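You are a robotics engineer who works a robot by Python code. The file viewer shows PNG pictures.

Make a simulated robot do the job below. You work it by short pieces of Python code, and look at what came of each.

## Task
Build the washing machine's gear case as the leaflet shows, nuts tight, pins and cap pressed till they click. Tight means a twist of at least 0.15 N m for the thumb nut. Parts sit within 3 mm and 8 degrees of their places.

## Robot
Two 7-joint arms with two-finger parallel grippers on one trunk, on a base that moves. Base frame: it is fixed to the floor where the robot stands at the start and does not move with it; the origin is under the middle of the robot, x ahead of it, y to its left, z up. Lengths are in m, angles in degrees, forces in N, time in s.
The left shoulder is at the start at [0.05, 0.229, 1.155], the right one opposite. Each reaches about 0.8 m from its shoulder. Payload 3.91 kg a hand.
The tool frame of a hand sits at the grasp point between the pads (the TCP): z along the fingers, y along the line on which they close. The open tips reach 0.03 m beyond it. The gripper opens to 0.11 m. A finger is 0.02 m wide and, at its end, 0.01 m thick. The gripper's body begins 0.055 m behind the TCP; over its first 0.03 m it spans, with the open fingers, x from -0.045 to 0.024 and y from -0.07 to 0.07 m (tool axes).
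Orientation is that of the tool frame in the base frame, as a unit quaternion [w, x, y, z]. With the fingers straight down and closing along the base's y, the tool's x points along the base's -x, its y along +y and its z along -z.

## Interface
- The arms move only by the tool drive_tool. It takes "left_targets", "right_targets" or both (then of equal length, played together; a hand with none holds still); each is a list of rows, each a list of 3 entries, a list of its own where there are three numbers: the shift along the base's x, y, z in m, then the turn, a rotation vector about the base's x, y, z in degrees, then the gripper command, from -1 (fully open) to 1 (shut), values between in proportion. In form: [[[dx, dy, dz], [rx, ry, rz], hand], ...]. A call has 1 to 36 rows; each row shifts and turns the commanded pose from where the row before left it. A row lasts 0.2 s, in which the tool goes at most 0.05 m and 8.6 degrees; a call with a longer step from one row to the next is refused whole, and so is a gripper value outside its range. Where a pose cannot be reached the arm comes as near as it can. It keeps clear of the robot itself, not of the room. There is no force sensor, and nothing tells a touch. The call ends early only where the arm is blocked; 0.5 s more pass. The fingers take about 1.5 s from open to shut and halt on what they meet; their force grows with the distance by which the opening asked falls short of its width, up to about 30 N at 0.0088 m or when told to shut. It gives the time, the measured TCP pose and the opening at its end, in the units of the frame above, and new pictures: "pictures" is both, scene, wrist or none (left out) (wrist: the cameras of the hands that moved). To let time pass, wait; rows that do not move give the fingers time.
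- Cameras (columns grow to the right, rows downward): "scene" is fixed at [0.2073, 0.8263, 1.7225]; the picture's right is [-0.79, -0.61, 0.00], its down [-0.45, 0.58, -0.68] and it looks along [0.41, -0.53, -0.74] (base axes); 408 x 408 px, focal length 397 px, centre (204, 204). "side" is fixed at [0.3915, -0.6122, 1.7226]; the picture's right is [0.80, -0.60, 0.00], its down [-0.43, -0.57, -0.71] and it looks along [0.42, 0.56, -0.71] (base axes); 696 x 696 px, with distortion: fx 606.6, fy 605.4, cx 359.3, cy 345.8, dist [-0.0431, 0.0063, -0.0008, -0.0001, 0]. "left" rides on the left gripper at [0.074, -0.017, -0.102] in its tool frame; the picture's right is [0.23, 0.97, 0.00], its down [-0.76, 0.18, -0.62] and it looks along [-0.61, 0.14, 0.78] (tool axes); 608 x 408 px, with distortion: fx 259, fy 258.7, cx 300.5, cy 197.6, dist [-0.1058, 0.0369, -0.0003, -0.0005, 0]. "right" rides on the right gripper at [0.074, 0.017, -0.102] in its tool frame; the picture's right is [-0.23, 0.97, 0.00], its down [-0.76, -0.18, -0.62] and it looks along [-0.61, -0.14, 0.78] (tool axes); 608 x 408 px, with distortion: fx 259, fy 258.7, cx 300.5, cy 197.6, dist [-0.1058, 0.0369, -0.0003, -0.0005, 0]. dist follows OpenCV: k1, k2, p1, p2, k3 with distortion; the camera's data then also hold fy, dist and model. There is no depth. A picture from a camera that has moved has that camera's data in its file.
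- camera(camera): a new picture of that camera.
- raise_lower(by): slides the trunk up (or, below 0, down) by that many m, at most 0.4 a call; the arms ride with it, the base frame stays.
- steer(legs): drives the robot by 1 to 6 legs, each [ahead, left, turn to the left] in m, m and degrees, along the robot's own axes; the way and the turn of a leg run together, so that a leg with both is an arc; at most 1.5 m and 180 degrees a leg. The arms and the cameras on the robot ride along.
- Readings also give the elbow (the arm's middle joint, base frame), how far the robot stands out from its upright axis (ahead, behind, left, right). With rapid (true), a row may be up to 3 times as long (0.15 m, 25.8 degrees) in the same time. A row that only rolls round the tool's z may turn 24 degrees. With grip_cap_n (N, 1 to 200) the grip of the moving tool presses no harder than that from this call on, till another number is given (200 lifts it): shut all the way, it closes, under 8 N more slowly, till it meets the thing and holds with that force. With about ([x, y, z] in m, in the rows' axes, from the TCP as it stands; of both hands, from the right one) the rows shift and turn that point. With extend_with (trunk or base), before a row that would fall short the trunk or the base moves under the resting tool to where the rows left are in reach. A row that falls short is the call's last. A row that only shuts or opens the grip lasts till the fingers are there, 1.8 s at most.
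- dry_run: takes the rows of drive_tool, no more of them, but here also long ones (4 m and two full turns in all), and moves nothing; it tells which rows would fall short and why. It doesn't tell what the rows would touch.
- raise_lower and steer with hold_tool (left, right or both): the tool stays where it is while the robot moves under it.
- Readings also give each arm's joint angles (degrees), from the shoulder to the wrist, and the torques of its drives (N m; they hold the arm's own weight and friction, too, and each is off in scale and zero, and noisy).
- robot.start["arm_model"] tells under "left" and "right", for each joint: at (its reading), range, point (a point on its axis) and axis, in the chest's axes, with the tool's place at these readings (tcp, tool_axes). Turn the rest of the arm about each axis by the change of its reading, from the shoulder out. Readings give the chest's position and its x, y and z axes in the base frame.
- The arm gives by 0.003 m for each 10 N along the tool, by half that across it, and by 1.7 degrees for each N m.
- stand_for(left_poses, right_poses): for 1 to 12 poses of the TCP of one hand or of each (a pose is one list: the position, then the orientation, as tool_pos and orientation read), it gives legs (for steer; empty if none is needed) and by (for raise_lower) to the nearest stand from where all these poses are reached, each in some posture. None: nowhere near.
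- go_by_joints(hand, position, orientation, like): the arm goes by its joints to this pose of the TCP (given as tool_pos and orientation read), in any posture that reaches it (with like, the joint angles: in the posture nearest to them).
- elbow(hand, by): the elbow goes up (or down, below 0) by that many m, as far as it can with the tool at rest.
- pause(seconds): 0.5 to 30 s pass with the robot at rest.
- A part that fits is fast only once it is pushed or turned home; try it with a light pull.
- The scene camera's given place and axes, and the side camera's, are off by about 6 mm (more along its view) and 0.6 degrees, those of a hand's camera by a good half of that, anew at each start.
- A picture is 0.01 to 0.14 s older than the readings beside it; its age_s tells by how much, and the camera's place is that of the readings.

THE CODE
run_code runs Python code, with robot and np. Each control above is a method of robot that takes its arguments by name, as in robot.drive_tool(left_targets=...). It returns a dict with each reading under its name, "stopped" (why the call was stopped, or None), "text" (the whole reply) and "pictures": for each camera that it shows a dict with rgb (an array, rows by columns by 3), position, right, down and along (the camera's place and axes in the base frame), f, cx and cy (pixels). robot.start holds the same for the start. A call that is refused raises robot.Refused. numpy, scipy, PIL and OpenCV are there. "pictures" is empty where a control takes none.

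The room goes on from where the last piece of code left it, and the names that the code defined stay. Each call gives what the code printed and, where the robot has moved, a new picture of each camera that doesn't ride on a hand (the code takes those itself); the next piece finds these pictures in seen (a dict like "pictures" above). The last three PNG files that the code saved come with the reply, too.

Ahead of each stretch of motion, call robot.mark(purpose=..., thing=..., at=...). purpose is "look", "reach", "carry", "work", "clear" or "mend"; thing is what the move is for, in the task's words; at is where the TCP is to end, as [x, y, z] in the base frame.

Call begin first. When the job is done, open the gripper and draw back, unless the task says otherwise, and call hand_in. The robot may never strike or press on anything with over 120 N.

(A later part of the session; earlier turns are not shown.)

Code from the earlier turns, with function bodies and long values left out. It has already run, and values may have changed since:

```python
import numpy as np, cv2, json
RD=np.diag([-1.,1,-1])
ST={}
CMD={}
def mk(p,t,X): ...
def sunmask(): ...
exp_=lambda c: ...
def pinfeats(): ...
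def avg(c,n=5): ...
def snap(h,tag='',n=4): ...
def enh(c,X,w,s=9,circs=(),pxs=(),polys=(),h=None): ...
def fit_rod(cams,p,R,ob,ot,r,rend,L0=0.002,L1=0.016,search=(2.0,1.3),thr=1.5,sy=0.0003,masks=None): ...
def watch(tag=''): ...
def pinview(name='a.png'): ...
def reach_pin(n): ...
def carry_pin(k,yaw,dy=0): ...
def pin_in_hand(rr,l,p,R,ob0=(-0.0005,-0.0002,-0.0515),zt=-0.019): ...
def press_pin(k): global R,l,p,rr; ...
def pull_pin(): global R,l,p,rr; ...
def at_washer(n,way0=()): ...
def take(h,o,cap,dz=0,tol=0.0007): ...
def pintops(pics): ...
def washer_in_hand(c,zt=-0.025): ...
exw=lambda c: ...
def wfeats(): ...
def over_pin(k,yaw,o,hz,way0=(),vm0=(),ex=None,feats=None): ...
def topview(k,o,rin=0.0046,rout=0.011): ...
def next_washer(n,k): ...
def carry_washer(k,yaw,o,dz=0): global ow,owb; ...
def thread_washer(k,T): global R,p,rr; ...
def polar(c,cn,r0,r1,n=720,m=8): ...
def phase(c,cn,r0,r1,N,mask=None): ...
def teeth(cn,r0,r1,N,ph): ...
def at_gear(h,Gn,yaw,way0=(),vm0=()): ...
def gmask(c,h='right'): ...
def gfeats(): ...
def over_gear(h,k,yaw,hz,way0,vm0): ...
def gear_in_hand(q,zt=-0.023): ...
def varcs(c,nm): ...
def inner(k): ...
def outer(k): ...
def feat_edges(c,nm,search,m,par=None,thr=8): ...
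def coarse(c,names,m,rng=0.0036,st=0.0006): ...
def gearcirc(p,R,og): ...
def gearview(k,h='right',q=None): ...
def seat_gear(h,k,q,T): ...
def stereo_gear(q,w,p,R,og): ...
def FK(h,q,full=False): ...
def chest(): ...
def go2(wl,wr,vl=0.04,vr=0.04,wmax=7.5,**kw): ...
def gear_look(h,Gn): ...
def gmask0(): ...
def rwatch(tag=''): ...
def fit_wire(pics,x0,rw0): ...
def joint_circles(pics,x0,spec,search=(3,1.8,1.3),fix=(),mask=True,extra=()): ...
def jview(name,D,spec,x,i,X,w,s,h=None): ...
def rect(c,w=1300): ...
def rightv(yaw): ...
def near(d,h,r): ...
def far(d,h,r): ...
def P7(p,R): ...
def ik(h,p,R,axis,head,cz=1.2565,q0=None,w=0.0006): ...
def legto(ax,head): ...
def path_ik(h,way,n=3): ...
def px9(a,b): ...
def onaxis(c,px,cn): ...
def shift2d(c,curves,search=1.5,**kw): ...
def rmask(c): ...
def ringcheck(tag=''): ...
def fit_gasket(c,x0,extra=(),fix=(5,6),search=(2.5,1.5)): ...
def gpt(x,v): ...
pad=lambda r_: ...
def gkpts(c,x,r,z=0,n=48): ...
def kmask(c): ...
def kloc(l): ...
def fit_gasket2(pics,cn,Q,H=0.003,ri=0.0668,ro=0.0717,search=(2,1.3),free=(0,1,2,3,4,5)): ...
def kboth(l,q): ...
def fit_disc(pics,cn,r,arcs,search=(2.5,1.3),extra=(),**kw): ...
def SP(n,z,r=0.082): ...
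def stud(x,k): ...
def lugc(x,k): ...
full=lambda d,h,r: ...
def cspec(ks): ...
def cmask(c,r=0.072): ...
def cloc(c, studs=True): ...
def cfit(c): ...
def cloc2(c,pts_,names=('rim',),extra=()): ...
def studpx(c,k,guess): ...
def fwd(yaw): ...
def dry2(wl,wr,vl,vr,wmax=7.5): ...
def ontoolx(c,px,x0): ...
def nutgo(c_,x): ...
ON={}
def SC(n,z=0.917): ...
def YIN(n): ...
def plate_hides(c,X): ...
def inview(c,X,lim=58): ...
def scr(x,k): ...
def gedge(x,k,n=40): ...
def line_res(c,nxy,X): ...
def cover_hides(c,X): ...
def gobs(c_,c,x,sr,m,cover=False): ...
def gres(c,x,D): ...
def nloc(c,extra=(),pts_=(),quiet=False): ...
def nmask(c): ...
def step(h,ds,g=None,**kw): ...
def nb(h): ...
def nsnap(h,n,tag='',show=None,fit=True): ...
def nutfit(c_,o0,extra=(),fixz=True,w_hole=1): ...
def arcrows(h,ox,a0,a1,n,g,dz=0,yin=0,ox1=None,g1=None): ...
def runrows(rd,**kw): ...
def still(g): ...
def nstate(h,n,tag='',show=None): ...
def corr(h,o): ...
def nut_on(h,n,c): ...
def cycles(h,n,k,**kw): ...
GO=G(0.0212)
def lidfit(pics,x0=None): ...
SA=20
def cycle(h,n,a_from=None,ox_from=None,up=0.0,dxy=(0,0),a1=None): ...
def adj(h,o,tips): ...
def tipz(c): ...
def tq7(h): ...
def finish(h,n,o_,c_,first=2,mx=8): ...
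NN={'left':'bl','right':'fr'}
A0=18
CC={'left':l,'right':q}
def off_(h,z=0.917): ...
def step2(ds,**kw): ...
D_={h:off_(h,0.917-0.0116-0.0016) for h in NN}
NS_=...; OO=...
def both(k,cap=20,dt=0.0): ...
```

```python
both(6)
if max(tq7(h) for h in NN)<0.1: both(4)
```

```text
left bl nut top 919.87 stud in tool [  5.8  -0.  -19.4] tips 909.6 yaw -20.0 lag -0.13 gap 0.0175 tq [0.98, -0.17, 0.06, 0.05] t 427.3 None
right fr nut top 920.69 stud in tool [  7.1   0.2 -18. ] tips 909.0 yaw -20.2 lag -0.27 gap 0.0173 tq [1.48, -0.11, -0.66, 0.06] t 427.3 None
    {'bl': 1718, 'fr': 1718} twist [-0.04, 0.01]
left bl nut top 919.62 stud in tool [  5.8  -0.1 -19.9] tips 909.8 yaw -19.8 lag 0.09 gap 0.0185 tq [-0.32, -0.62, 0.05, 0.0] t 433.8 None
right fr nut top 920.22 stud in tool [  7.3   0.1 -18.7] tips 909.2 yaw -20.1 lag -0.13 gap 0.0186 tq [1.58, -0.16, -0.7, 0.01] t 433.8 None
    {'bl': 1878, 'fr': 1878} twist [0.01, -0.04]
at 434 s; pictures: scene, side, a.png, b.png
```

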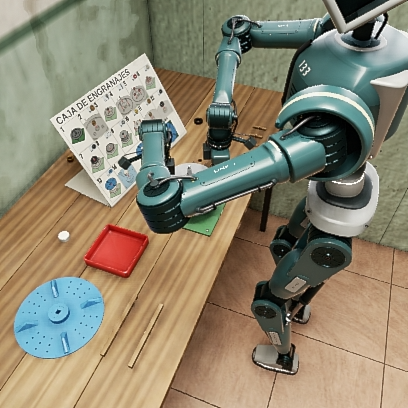

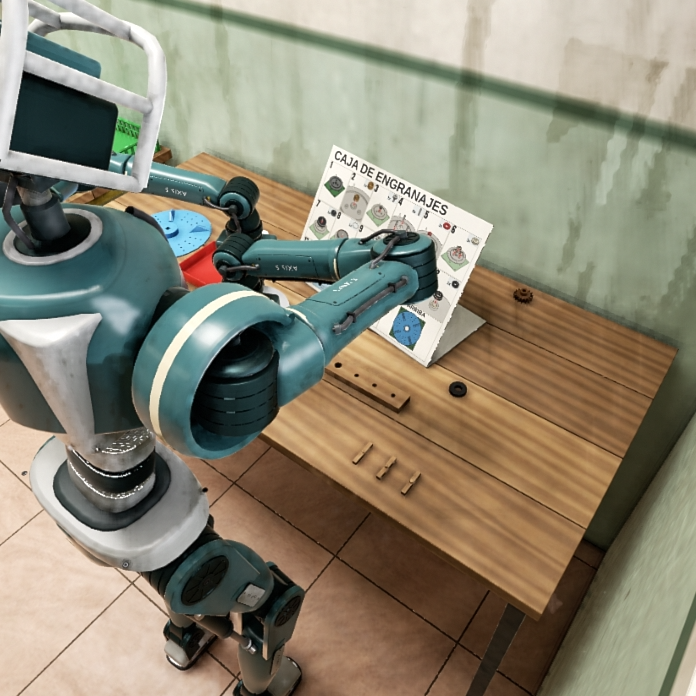

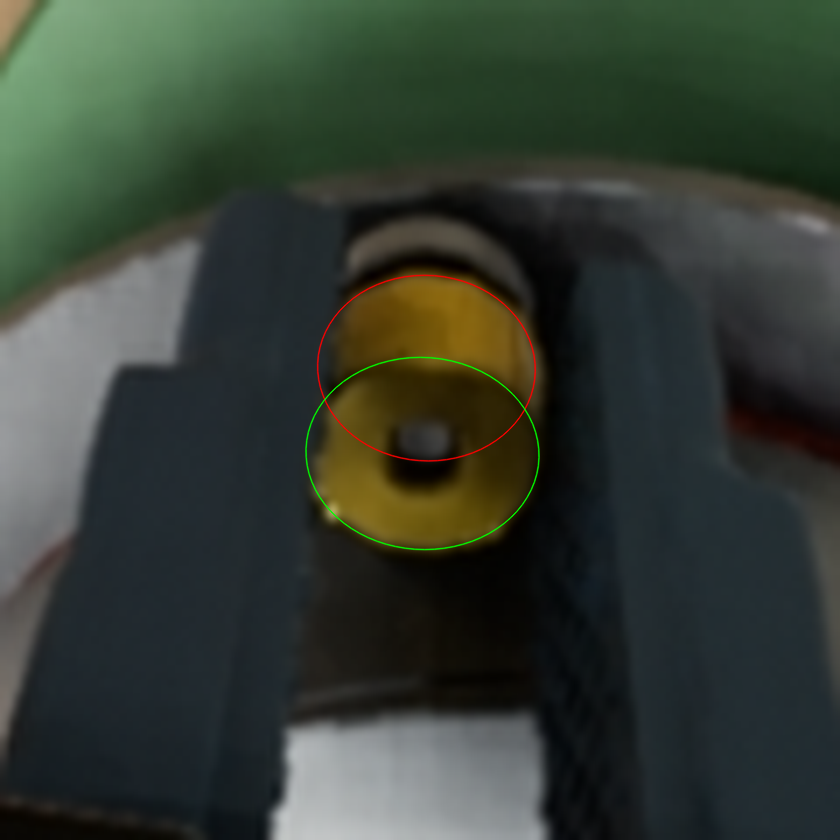

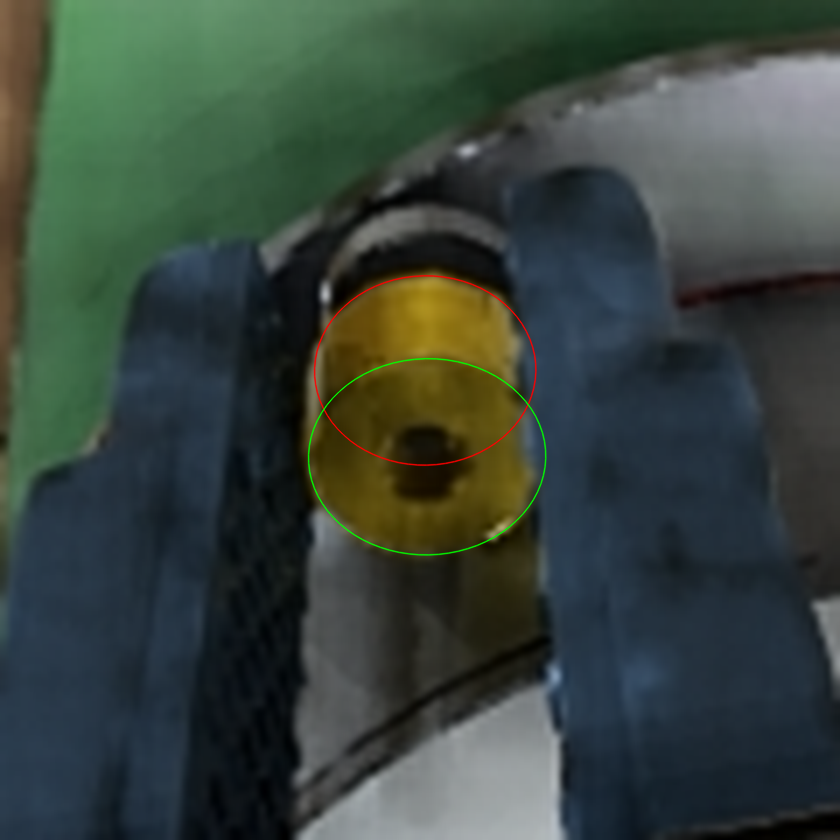

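```python
for i in range(4):
    both(2,cap=25,dt=0.001)
    if max(tq7(h) for h in NN)>0.13 or ST['stopped']: break
```

```text
left bl nut top 919.5 stud in tool [  6.9  -0.1 -20. ] tips 909.8 yaw -19.8 lag -0.02 gap 0.0173 tq [0.84, 0.02, 0.55, -0.06] t 437.3 None
right fr nut top 919.95 stud in tool [  6.1   0.1 -19.2] tips 909.4 yaw -20.0 lag 0.09 gap 0.0176 tq [0.94, -0.06, 0.12, 0.05] t 437.3 None
    {'bl': 1958, 'fr': 1958} twist [0.07, 0.0]
left bl nut top 919.32 stud in tool [  6.3  -0.  -18.8] tips 908.4 yaw -19.6 lag 0.34 gap 0.0184 tq [0.54, -0.21, 0.2, -0.05] t 441.1 None
right fr nut top 919.95 stud in tool [  6.    0.  -19.1] tips 909.3 yaw -20.1 lag -0.02 gap 0.0186 tq [2.45, 0.53, -0.58, 0.07] t 441.1 None
    {'bl': 2038, 'fr': 2038} twist [0.06, 0.02]
left bl nut top 919.34 stud in tool [  7.1  -0.1 -18. ] tips 907.6 yaw -19.8 lag 0.24 gap 0.0184 tq [1.24, -0.05, 0.01, 0.05] t 444.6 None
right fr nut top 919.93 stud in tool [  5.6  -0.1 -19.5] tips 909.7 yaw -20.1 lag -0.02 gap 0.0182 tq [2.07, 0.33, -0.04, 0.13] t 444.6 None
    {'bl': 2118, 'fr': 2118} twist [-0.04, 0.08]
left bl nut top 919.78 stud in tool [  8.5  -0.  -17.8] tips 907.9 yaw -19.6 lag 0.24 gap 0.0185 tq [2.66, 0.5, -0.11, -0.21] t 448.1 None
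right fr nut top 919.77 stud in tool [  5.8  -0.  -18.9] tips 909.0 yaw -19.8 lag 0.24 gap 0.0181 tq [1.66, -0.16, -0.48, 0.06] t 448.1 None
    {'bl': 2198, 'fr': 2198} twist [0.22, 0.01]
at 448 s; pictures: scene, side, a.png, b.png
```

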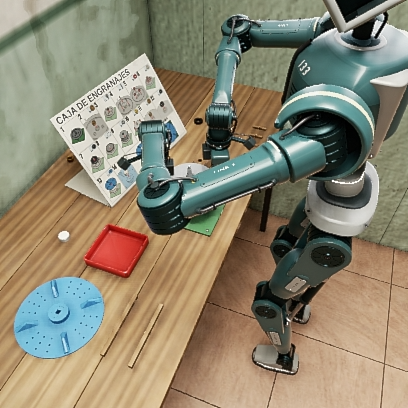

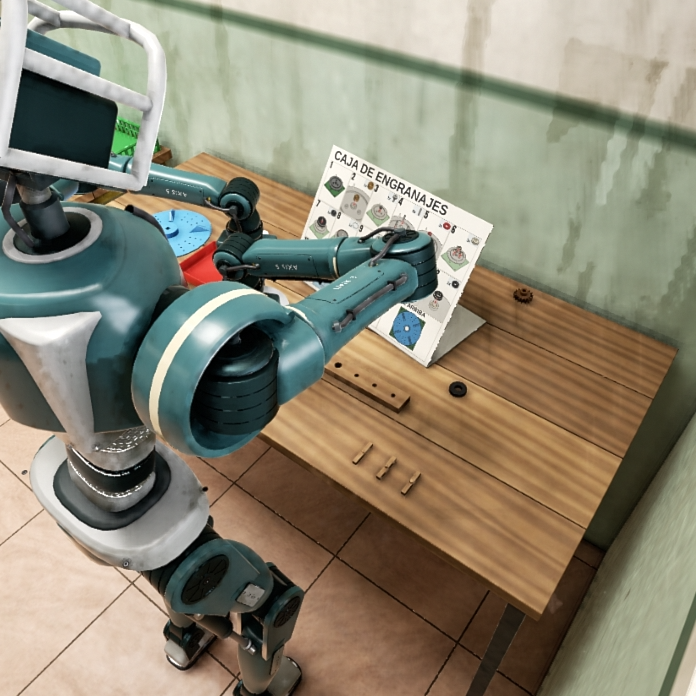

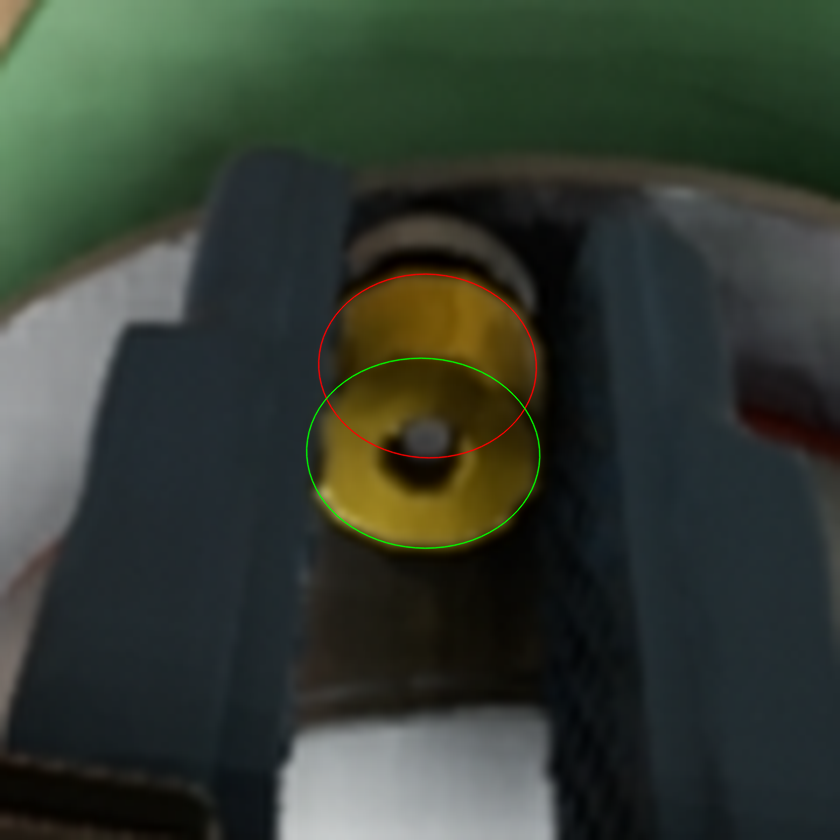

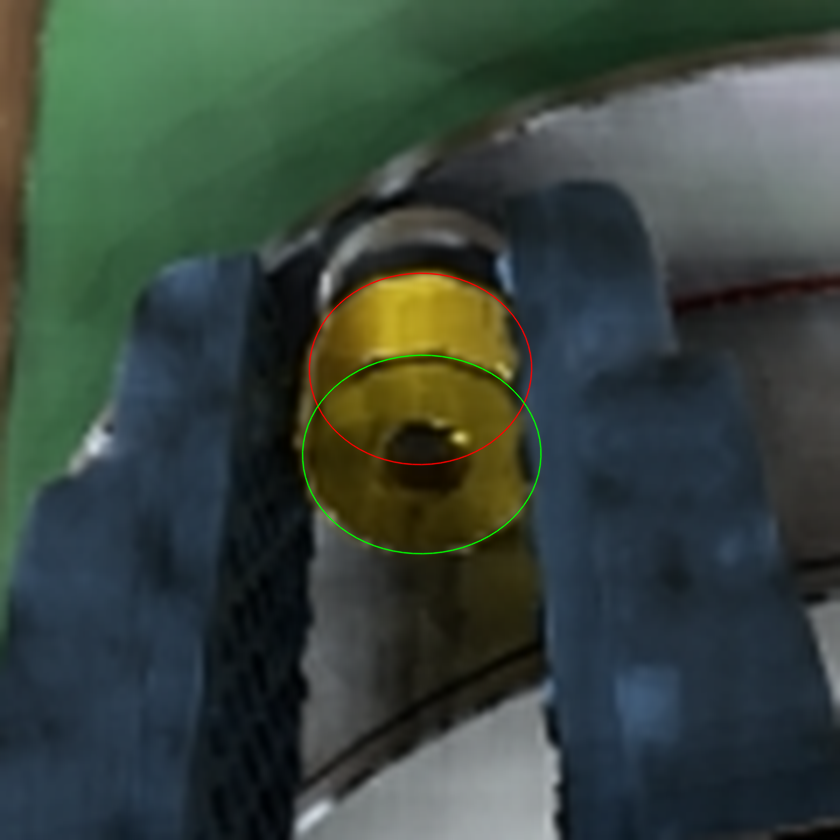

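```python
both(1,cap=25,dt=0.001)
```

```text
left bl nut top 919.38 stud in tool [  8.5  -0.  -19.5] tips 909.2 yaw -19.5 lag 0.49 gap 0.0185 tq [2.21, 0.53, 0.06, -0.19] t 450.0 None
right fr nut top 919.73 stud in tool [  6.6   0.  -18.7] tips 908.7 yaw -19.5 lag 0.49 gap 0.0172 tq [2.32, 0.38, -0.64, 0.29] t 450.0 None
    {'bl': 2238, 'fr': 2238} twist [0.2, 0.24]
at 450 s; pictures: scene, side, a.png, b.png
```

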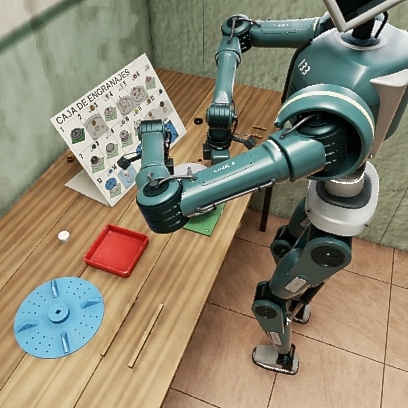

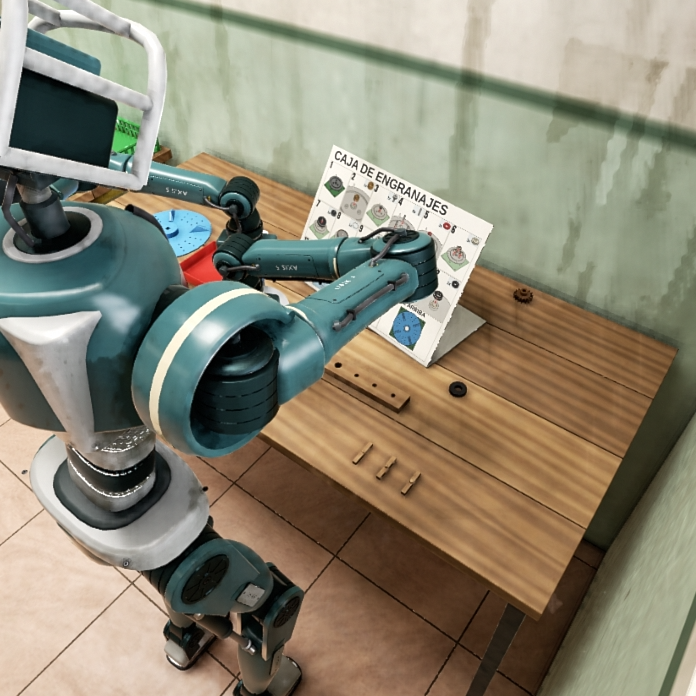

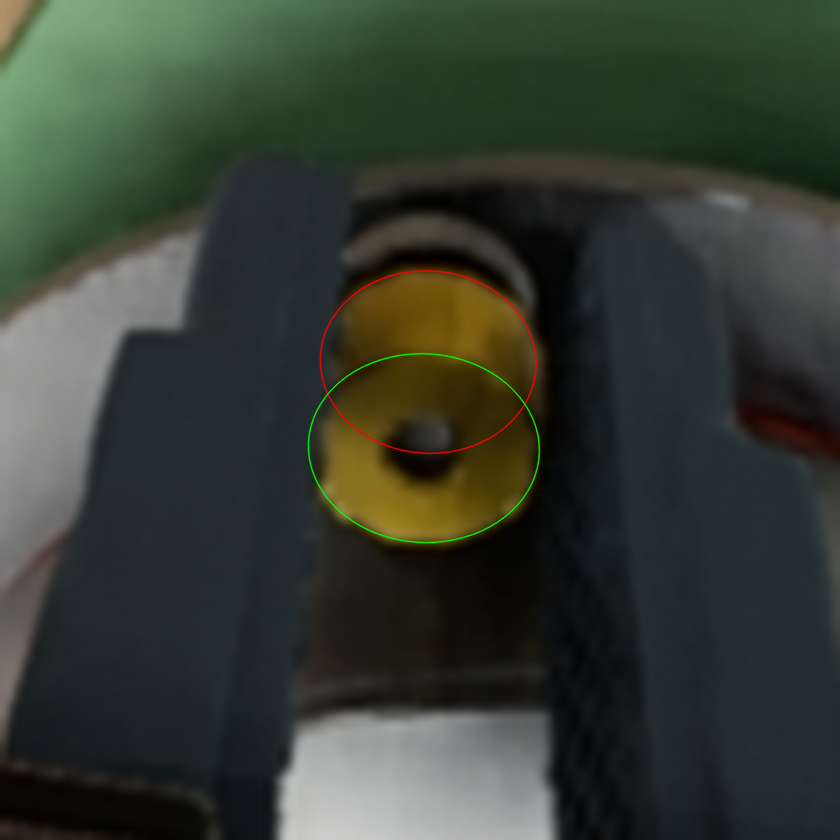

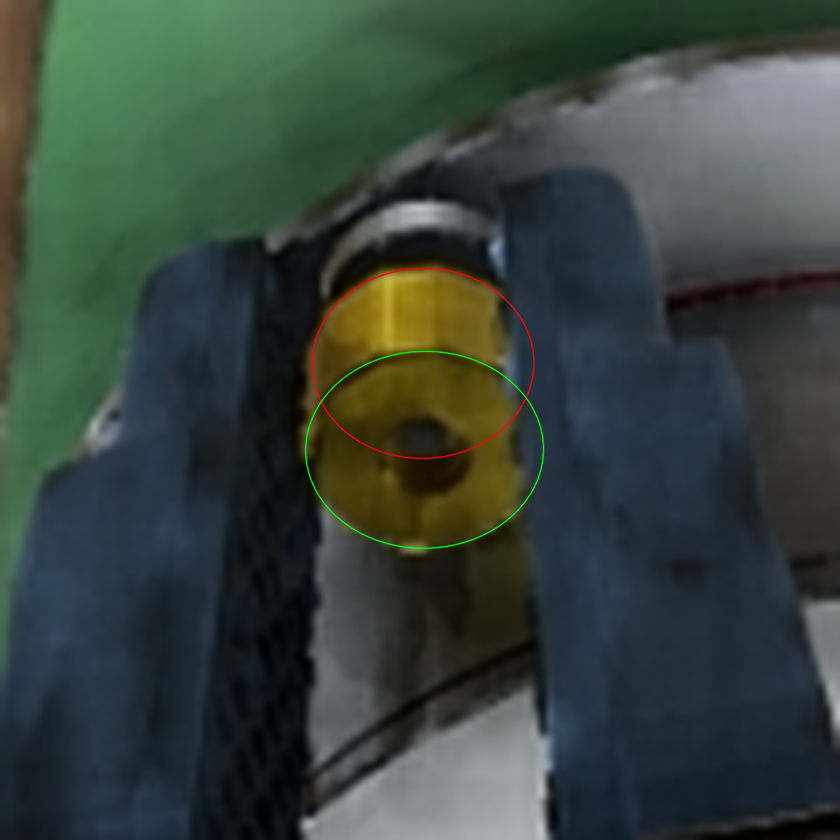

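```python
both(1,cap=25,dt=0.001)
```

```text
left bl nut top 919.7 stud in tool [  3.8  -0.2 -19. ] tips 909.0 yaw -19.6 lag 0.24 gap 0.0185 tq [1.06, -0.32, -0.13, -0.21] t 452.1 None
right fr nut top 919.65 stud in tool [ 12.7  -0.1 -18.1] tips 908.3 yaw -19.3 lag 0.6 gap 0.0168 tq [-2.08, -1.66, -0.88, 0.11] t 452.1 None
    {'bl': 2278, 'fr': 2278} twist [0.22, 0.06]
at 452 s; pictures: scene, side, a.png, b.png
```

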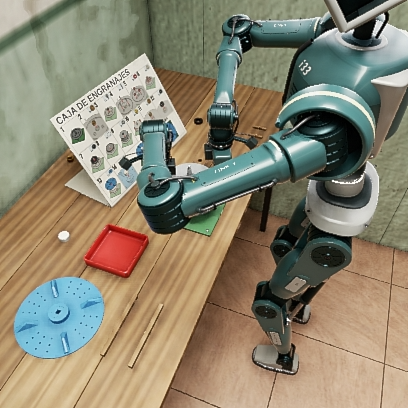

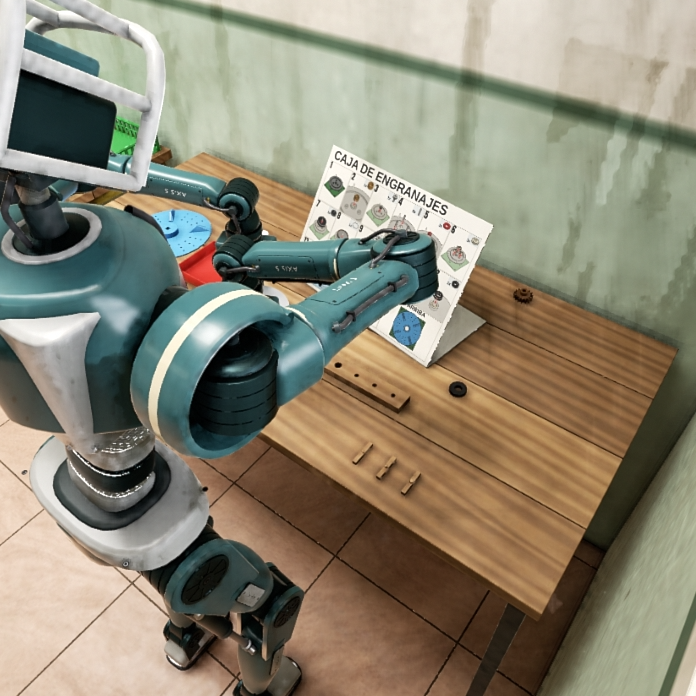

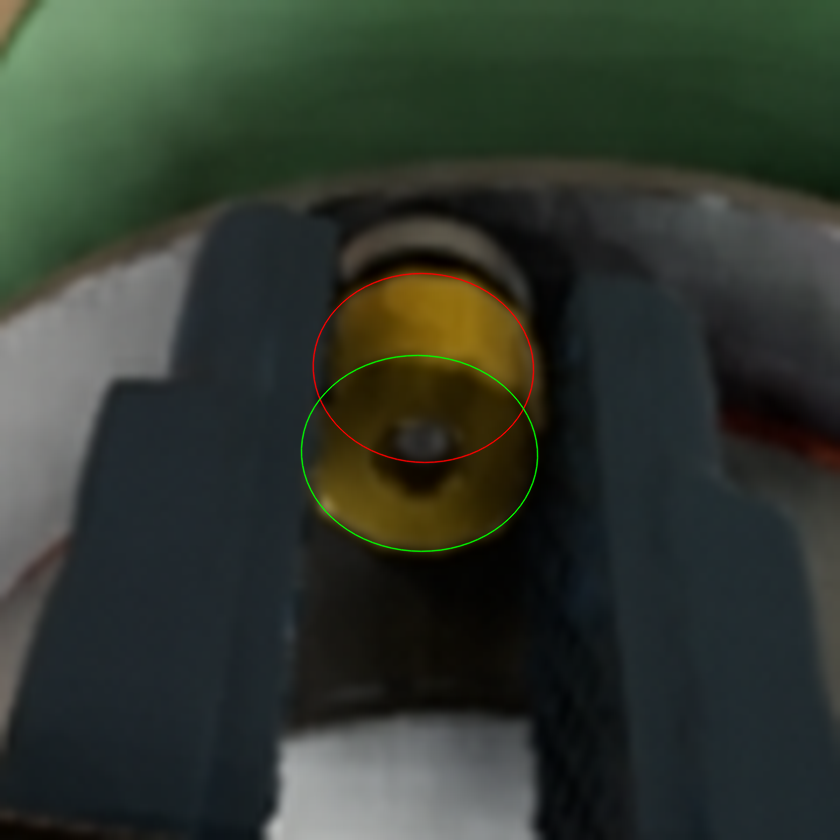

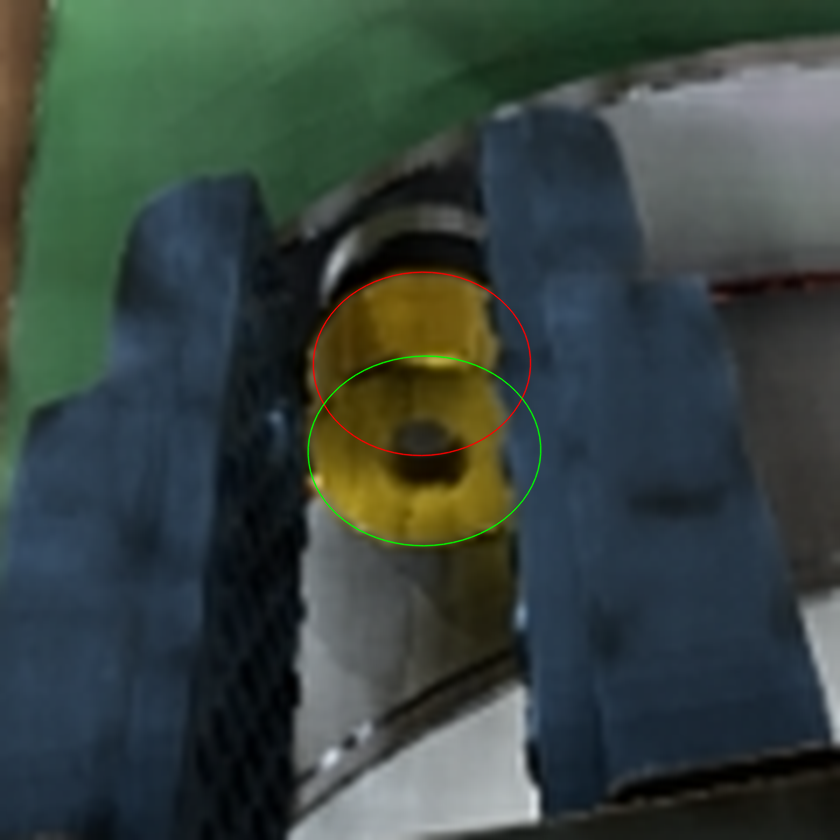

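```python
runrows({h:[still(GO)] for h in NN})
for h in NN: CC[h],OO[h]=nstate(h,NN[h],'open','a.png' if h=='left' else 'b.png')
print([round(tq7(h),2) for h in NN])
```

```text
left bl nut top 919.6 stud in tool [  5.1  -1.2 -19.1] tips 909.0 yaw -19.7 lag 0.24 gap 0.0218 tq [0.77, -0.07, -0.03, -0.01] t 452.7 None
right fr nut top 919.41 stud in tool [  8.2  -0.9 -18.2] tips 907.9 yaw -19.9 lag 0.13 gap 0.0216 tq [1.43, -0.12, -0.05, 0.02] t 452.7 None
[0.02, -0.03]
at 453 s; pictures: scene, side, a.png, b.png
```

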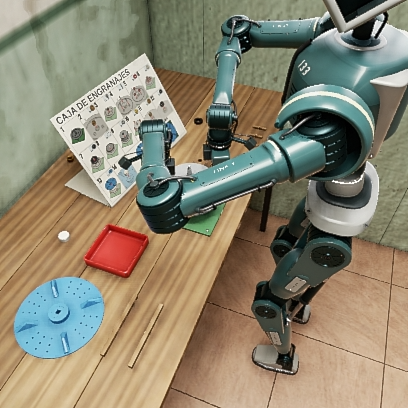

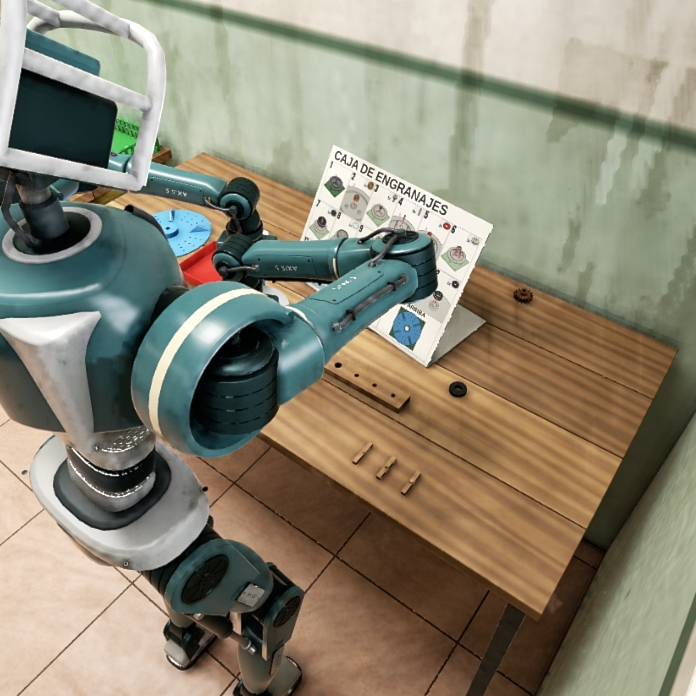

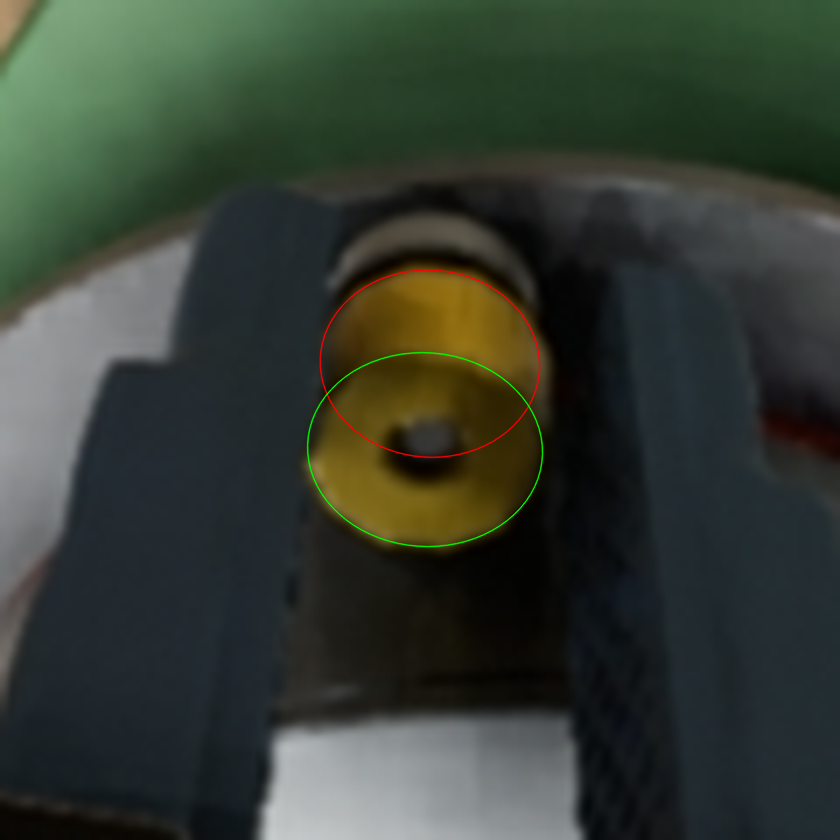

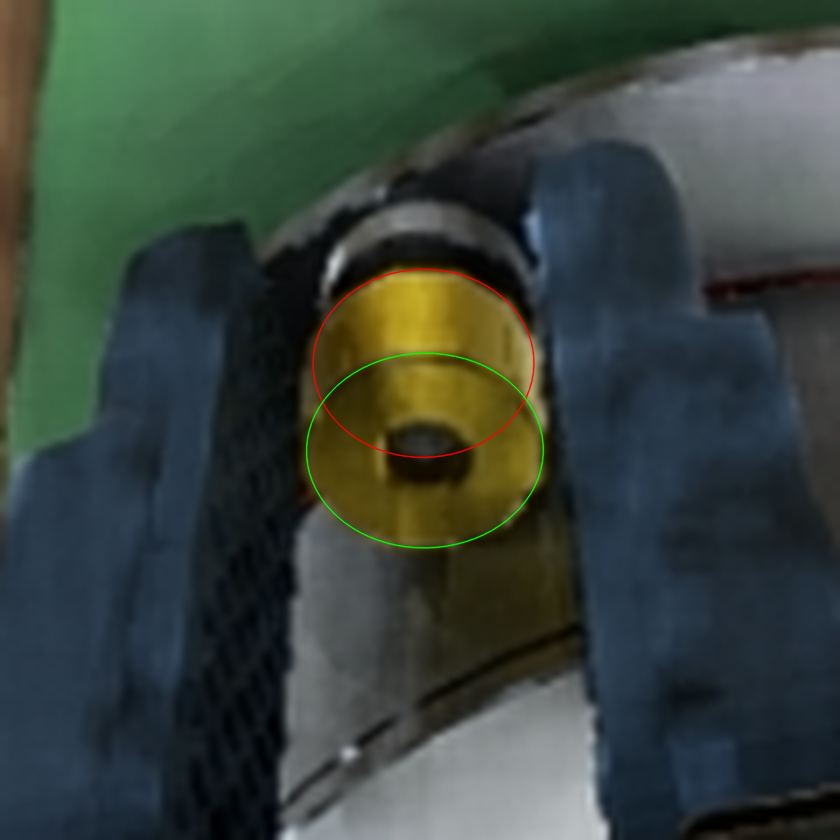

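```python
rd={}
for h in NN:
    y=YIN(NN[h]); o=OO[h]
    back=arcrows(h,o[0],-20,12,2,GO,0.0005 if h=='left' else 0.001,y,ox1=0.004)
    d=CMD[h][1]@RD@np.array([0,o[1],0]); back[0][0][0]+=float(d[0]); back[0][0][1]+=float(d[1])
    rd[h]=back+[still(GO),still(1)]+arcrows(h,0.004,12,-12,3,1,0,y)
runrows(rd,rapid=True,grip_cap_n=30)
for h in NN: CC[h],OO[h]=nstate(h,NN[h],'tw','a.png' if h=='left' else 'b.png')
print([round(tq7(h),2) for h in NN])
```

```text
left bl nut top 920.14 stud in tool [  4.7  -0.1 -19.3] tips 909.8 yaw -11.3 lag 0.71 gap 0.0175 tq [1.87, 0.28, 0.8, -0.34] t 454.9 None
right fr nut top 919.76 stud in tool [  3.9   0.1 -19.1] tips 909.2 yaw -11.7 lag 0.3 gap 0.0182 tq [0.3, -0.32, 0.17, 0.1] t 454.9 None
[0.35, 0.05]
at 455 s; pictures: scene, side, a.png, b.png
```

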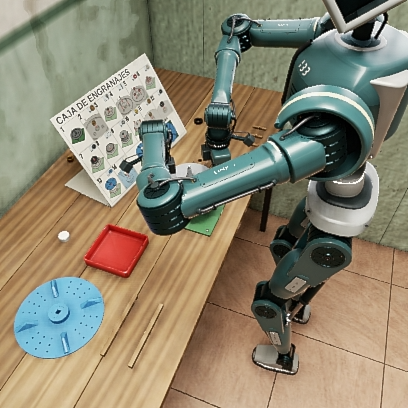

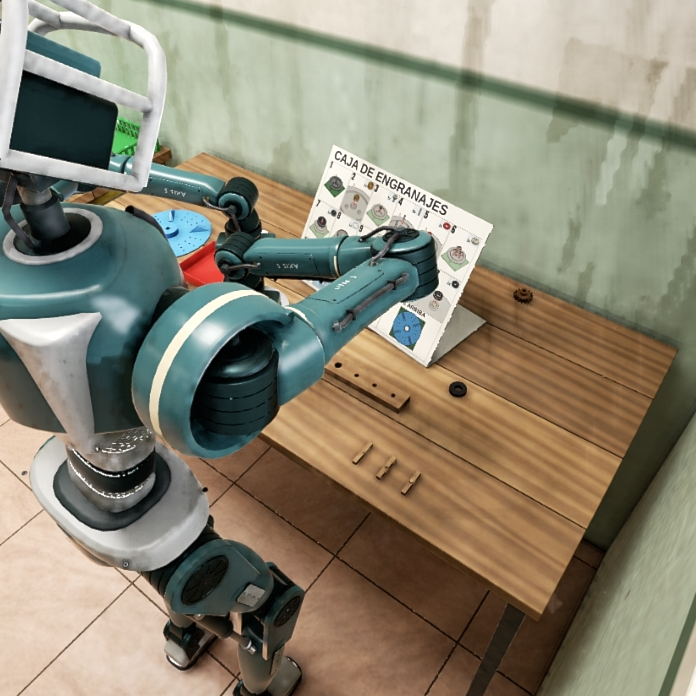

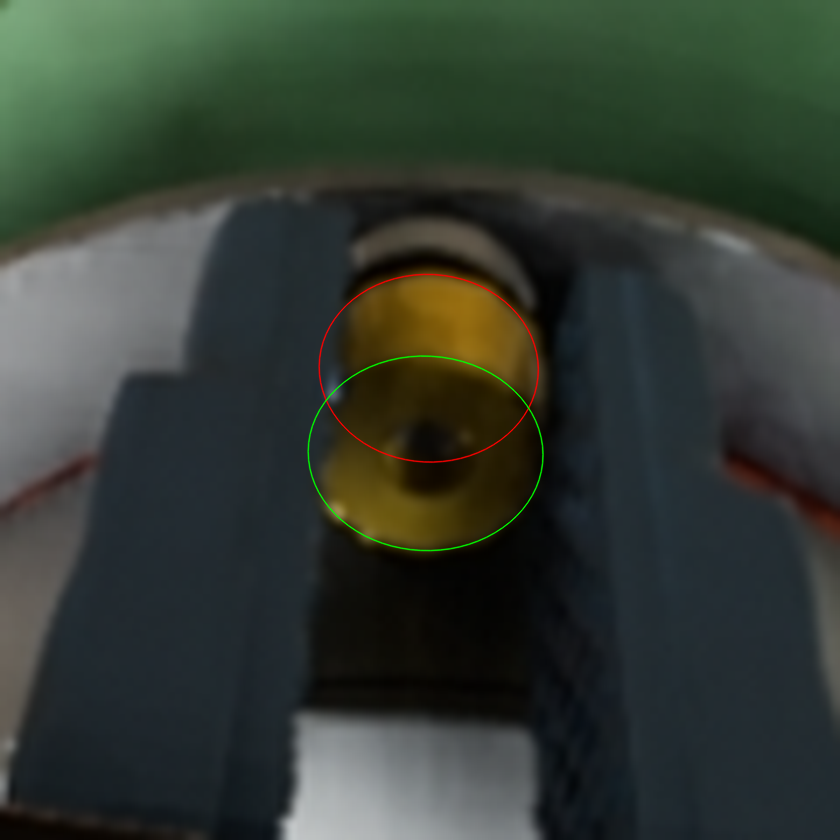

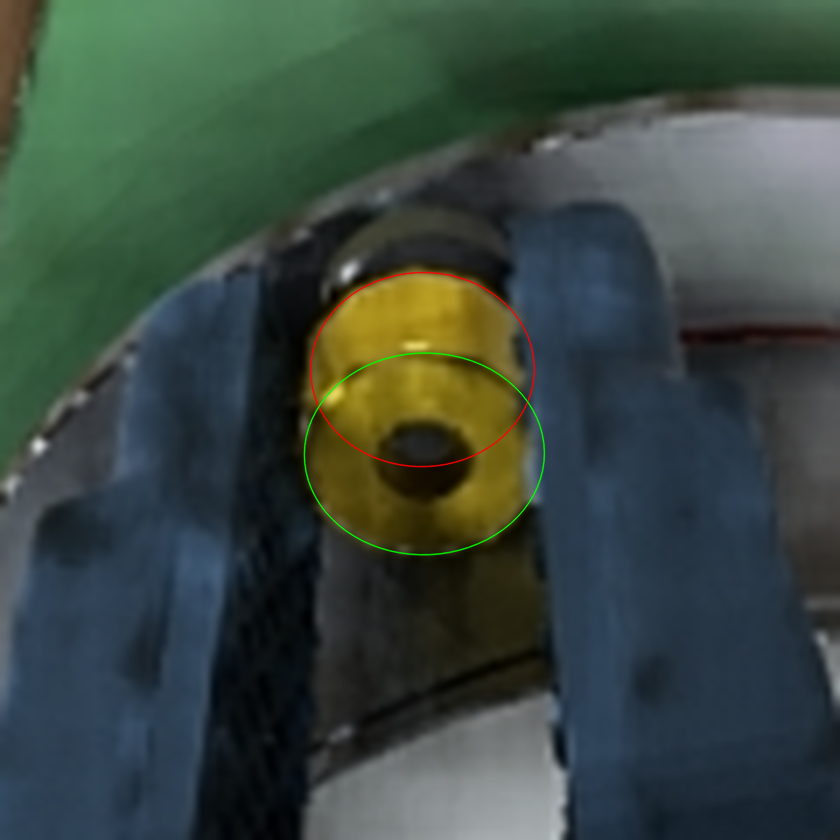

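```python
def short(h,a0,ox=0.004):
    y=YIN(NN[h])
    return [still(GO)]+arcrows(h,ox,a0,14,2,GO,0,y)+[still(1)]+arcrows(h,ox,14,-14,3,1,0,y)
rr=short('right',-12)
runrows({'right':rr,'left':[still(GO)]*len(rr)},rapid=True,grip_cap_n=30)
h='right'; CC[h],OO[h]=nstate(h,NN[h],'tw','b.png')
print([round(tq7(h),2) for h in NN])
```

```text
right fr nut top 919.45 stud in tool [  2.7  -0.  -19.5] tips 909.2 yaw -13.7 lag 0.2 gap 0.0187 tq [1.5, 0.25, 0.21, 0.27] t 456.9 None
[-0.04, 0.22]
at 457 s; pictures: scene, side, b.png
```

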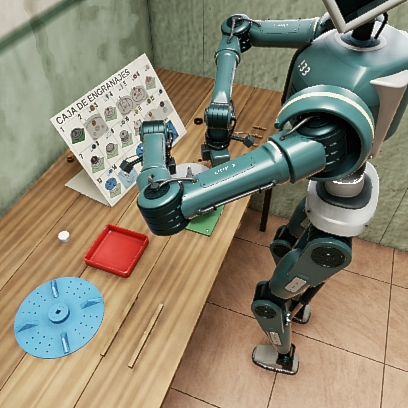

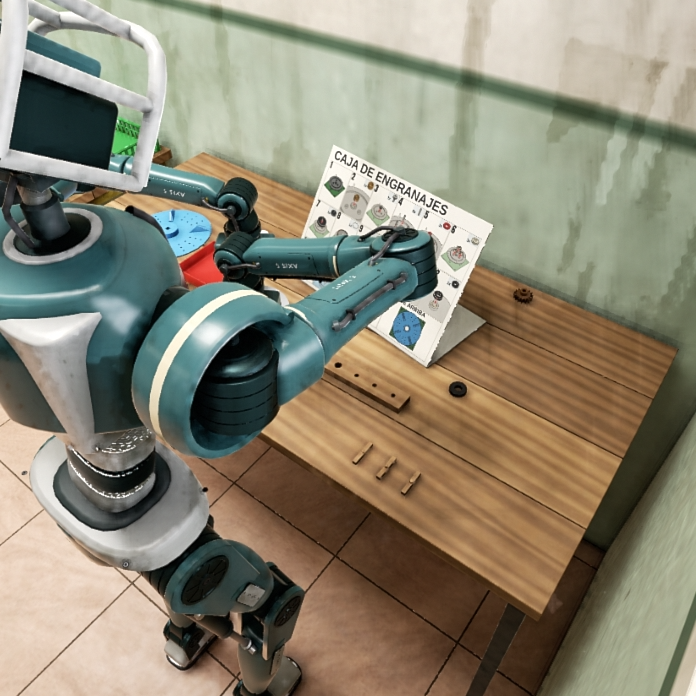

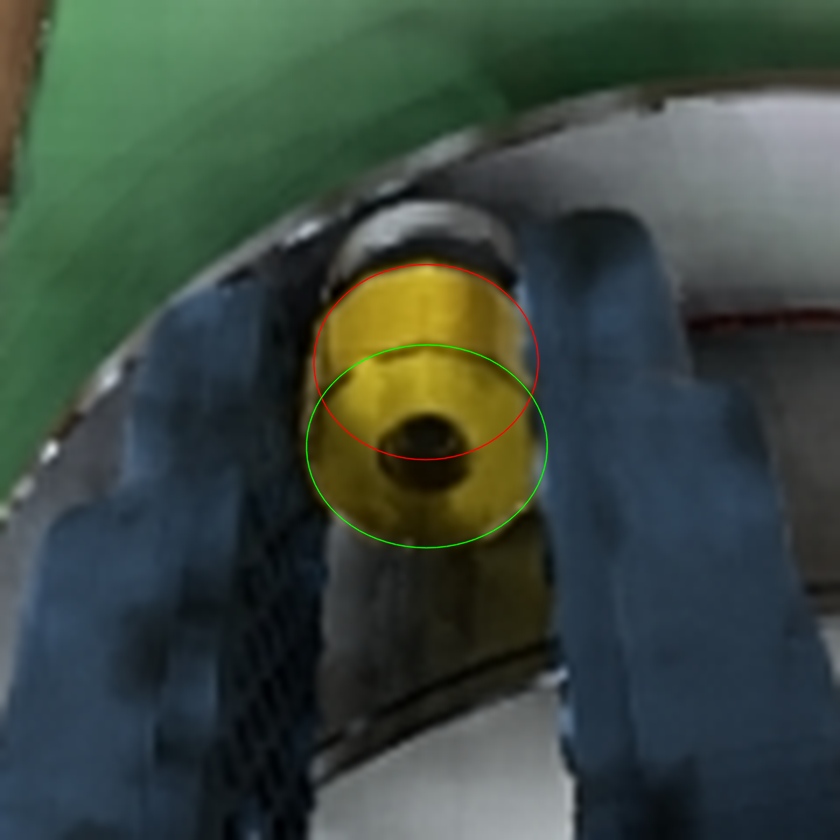

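```python
rr=short('right',-14); d=CMD['right'][1]@RD@np.array([-0.0006,0,0]); rr[1][0][0]+=float(d[0]); rr[1][0][1]+=float(d[1])
runrows({'right':rr},rapid=True,grip_cap_n=30)
h='right'; CC[h],OO[h]=nstate(h,NN[h],'tw','b.png')
print([round(tq7(h),2) for h in NN])
```

```text
right fr nut top 919.75 stud in tool [  4.4   0.1 -18. ] tips 908.1 yaw -13.6 lag 0.3 gap 0.0187 tq [0.42, -0.1, 0.25, 0.24] t 458.9 None
[-0.09, 0.19]
at 459 s; pictures: scene, side, b.png
```

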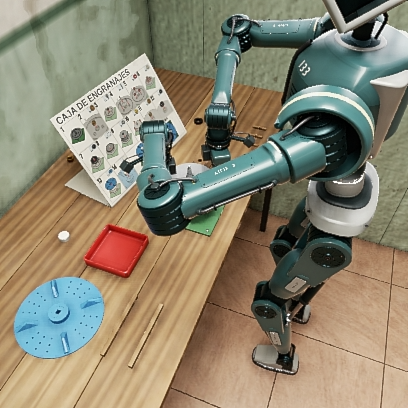

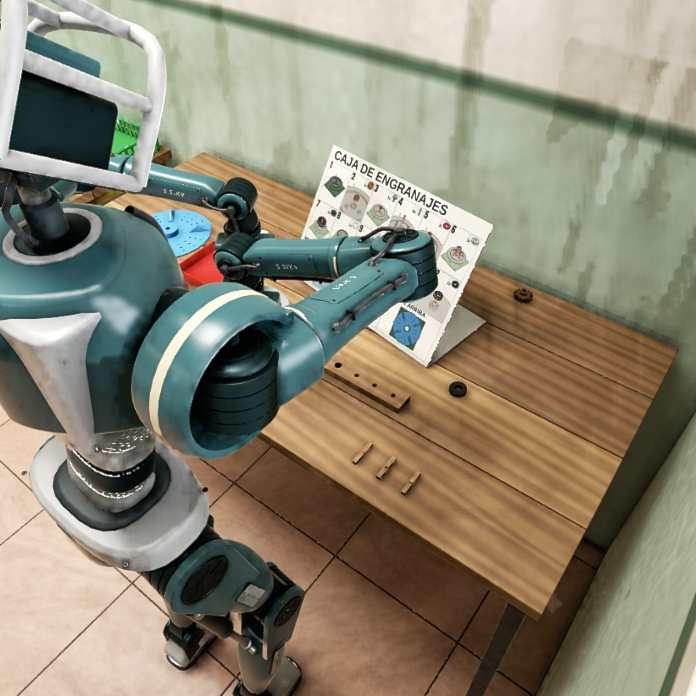

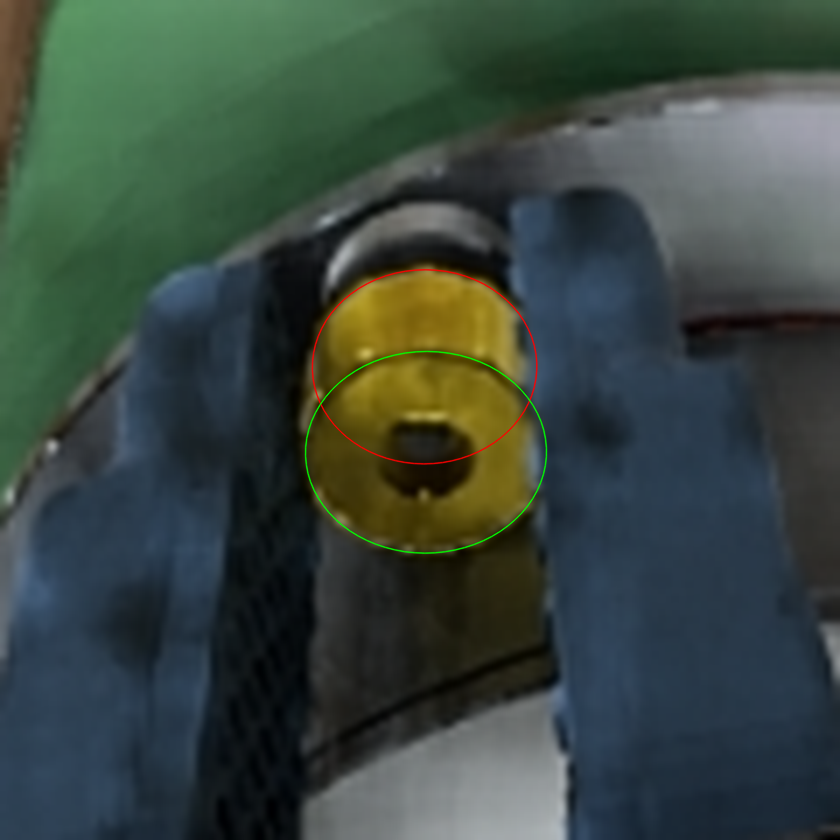

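```python
for i in range(5):
    r=robot.camera(camera='right'); print([ (k,v) for k,v in r.items() if 'torq' in k or k=='time_s'])
```

```text
[]
[]
[]
[]
[]
at 459 s; pictures: none, as the robot has not moved
```

```python
rr=short('right',-14)
runrows({'right':rr},rapid=True,grip_cap_n=30)
h='right'; CC[h],OO[h]=nstate(h,NN[h],'tw','b.png')
print([round(tq7(h),2) for h in NN])
```

```text
right fr nut top 919.65 stud in tool [  3.5   0.1 -18.3] tips 908.3 yaw -13.5 lag 0.3 gap 0.0187 tq [0.6, -0.24, 0.3, 0.17] t 460.9 None
[-0.04, 0.12]
at 461 s; pictures: scene, side, b.png
```

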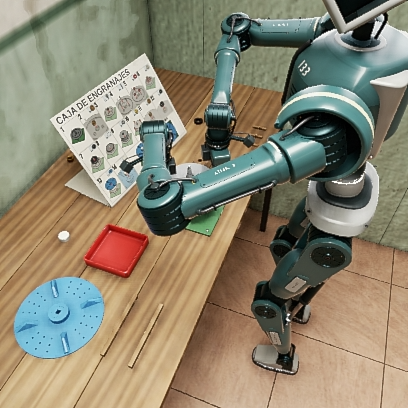

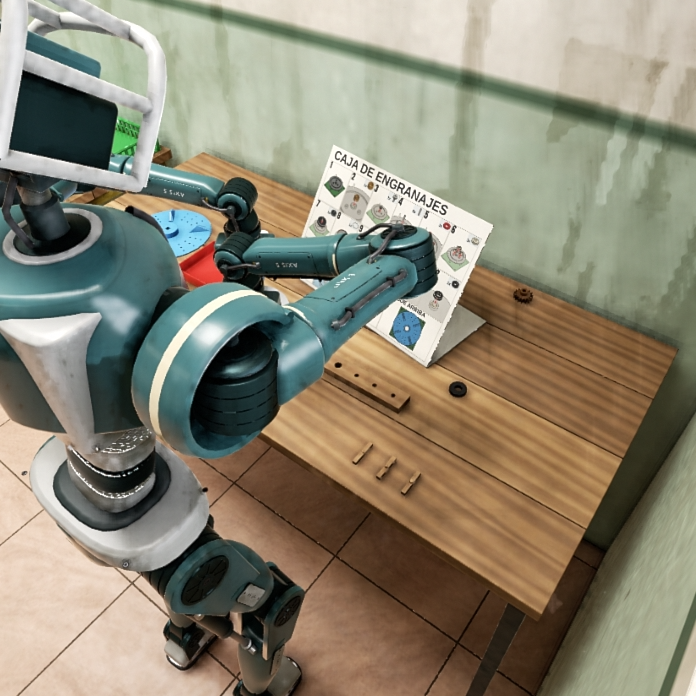

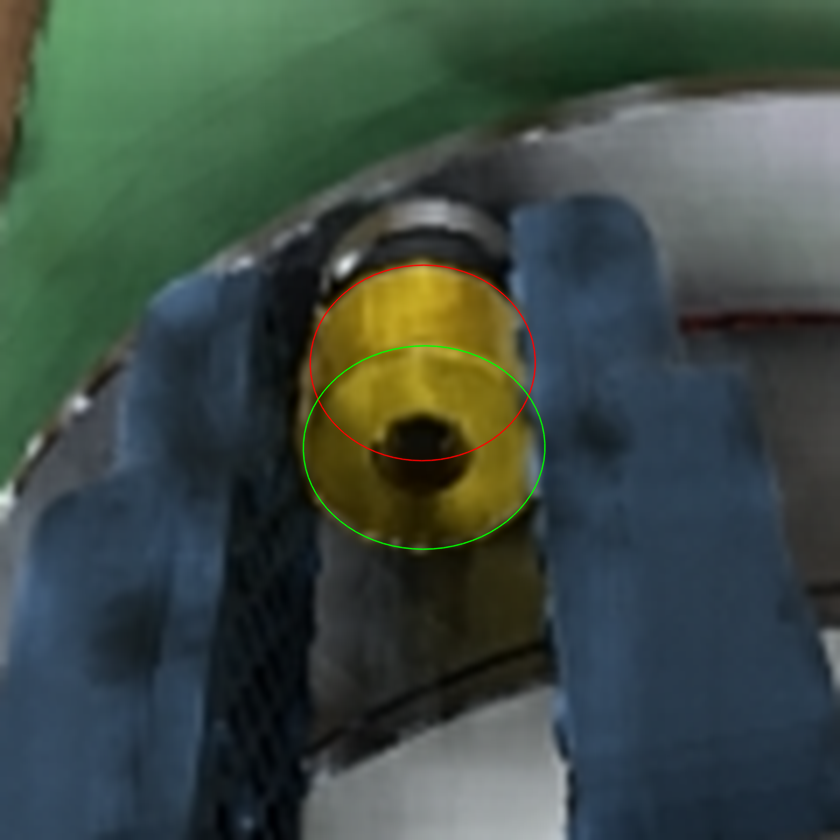

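```python
T=[]
for i in range(6):
    r=robot.pause(seconds=0.5); T.append([r['left_joint torques'][6],r['right_joint torques'][6]]); print(r['time_s'],r['right_joint torques'],r['right_finger_gap'],r['right_joint angles'][6] if 'right_joint angles' in r else '')
print(np.mean(T,0))
```

```text
461.4 [13.51, 0.59, 7.08, 0.42, -0.43, 0.22, 0.16] 0.0187 -108.0
461.9 [13.37, 0.4, 7.41, 0.35, -0.22, 0.36, 0.02] 0.0187 -108.0
462.4 [13.47, 0.15, 6.81, 0.47, -0.44, 0.32, 0.14] 0.0187 -108.0
462.9 [13.79, 0.93, 7.03, 1.08, -0.51, 0.26, 0.01] 0.0187 -108.0
463.4 [13.51, -0.1, 7.31, 0.21, -0.3, 0.45, 0.02] 0.0187 -108.0
463.9 [13.55, 0.48, 7.17, 0.44, -0.29, 0.26, -0.09] 0.0187 -108.0
[0.04   0.0433]
at 464 s; pictures: scene, side
```

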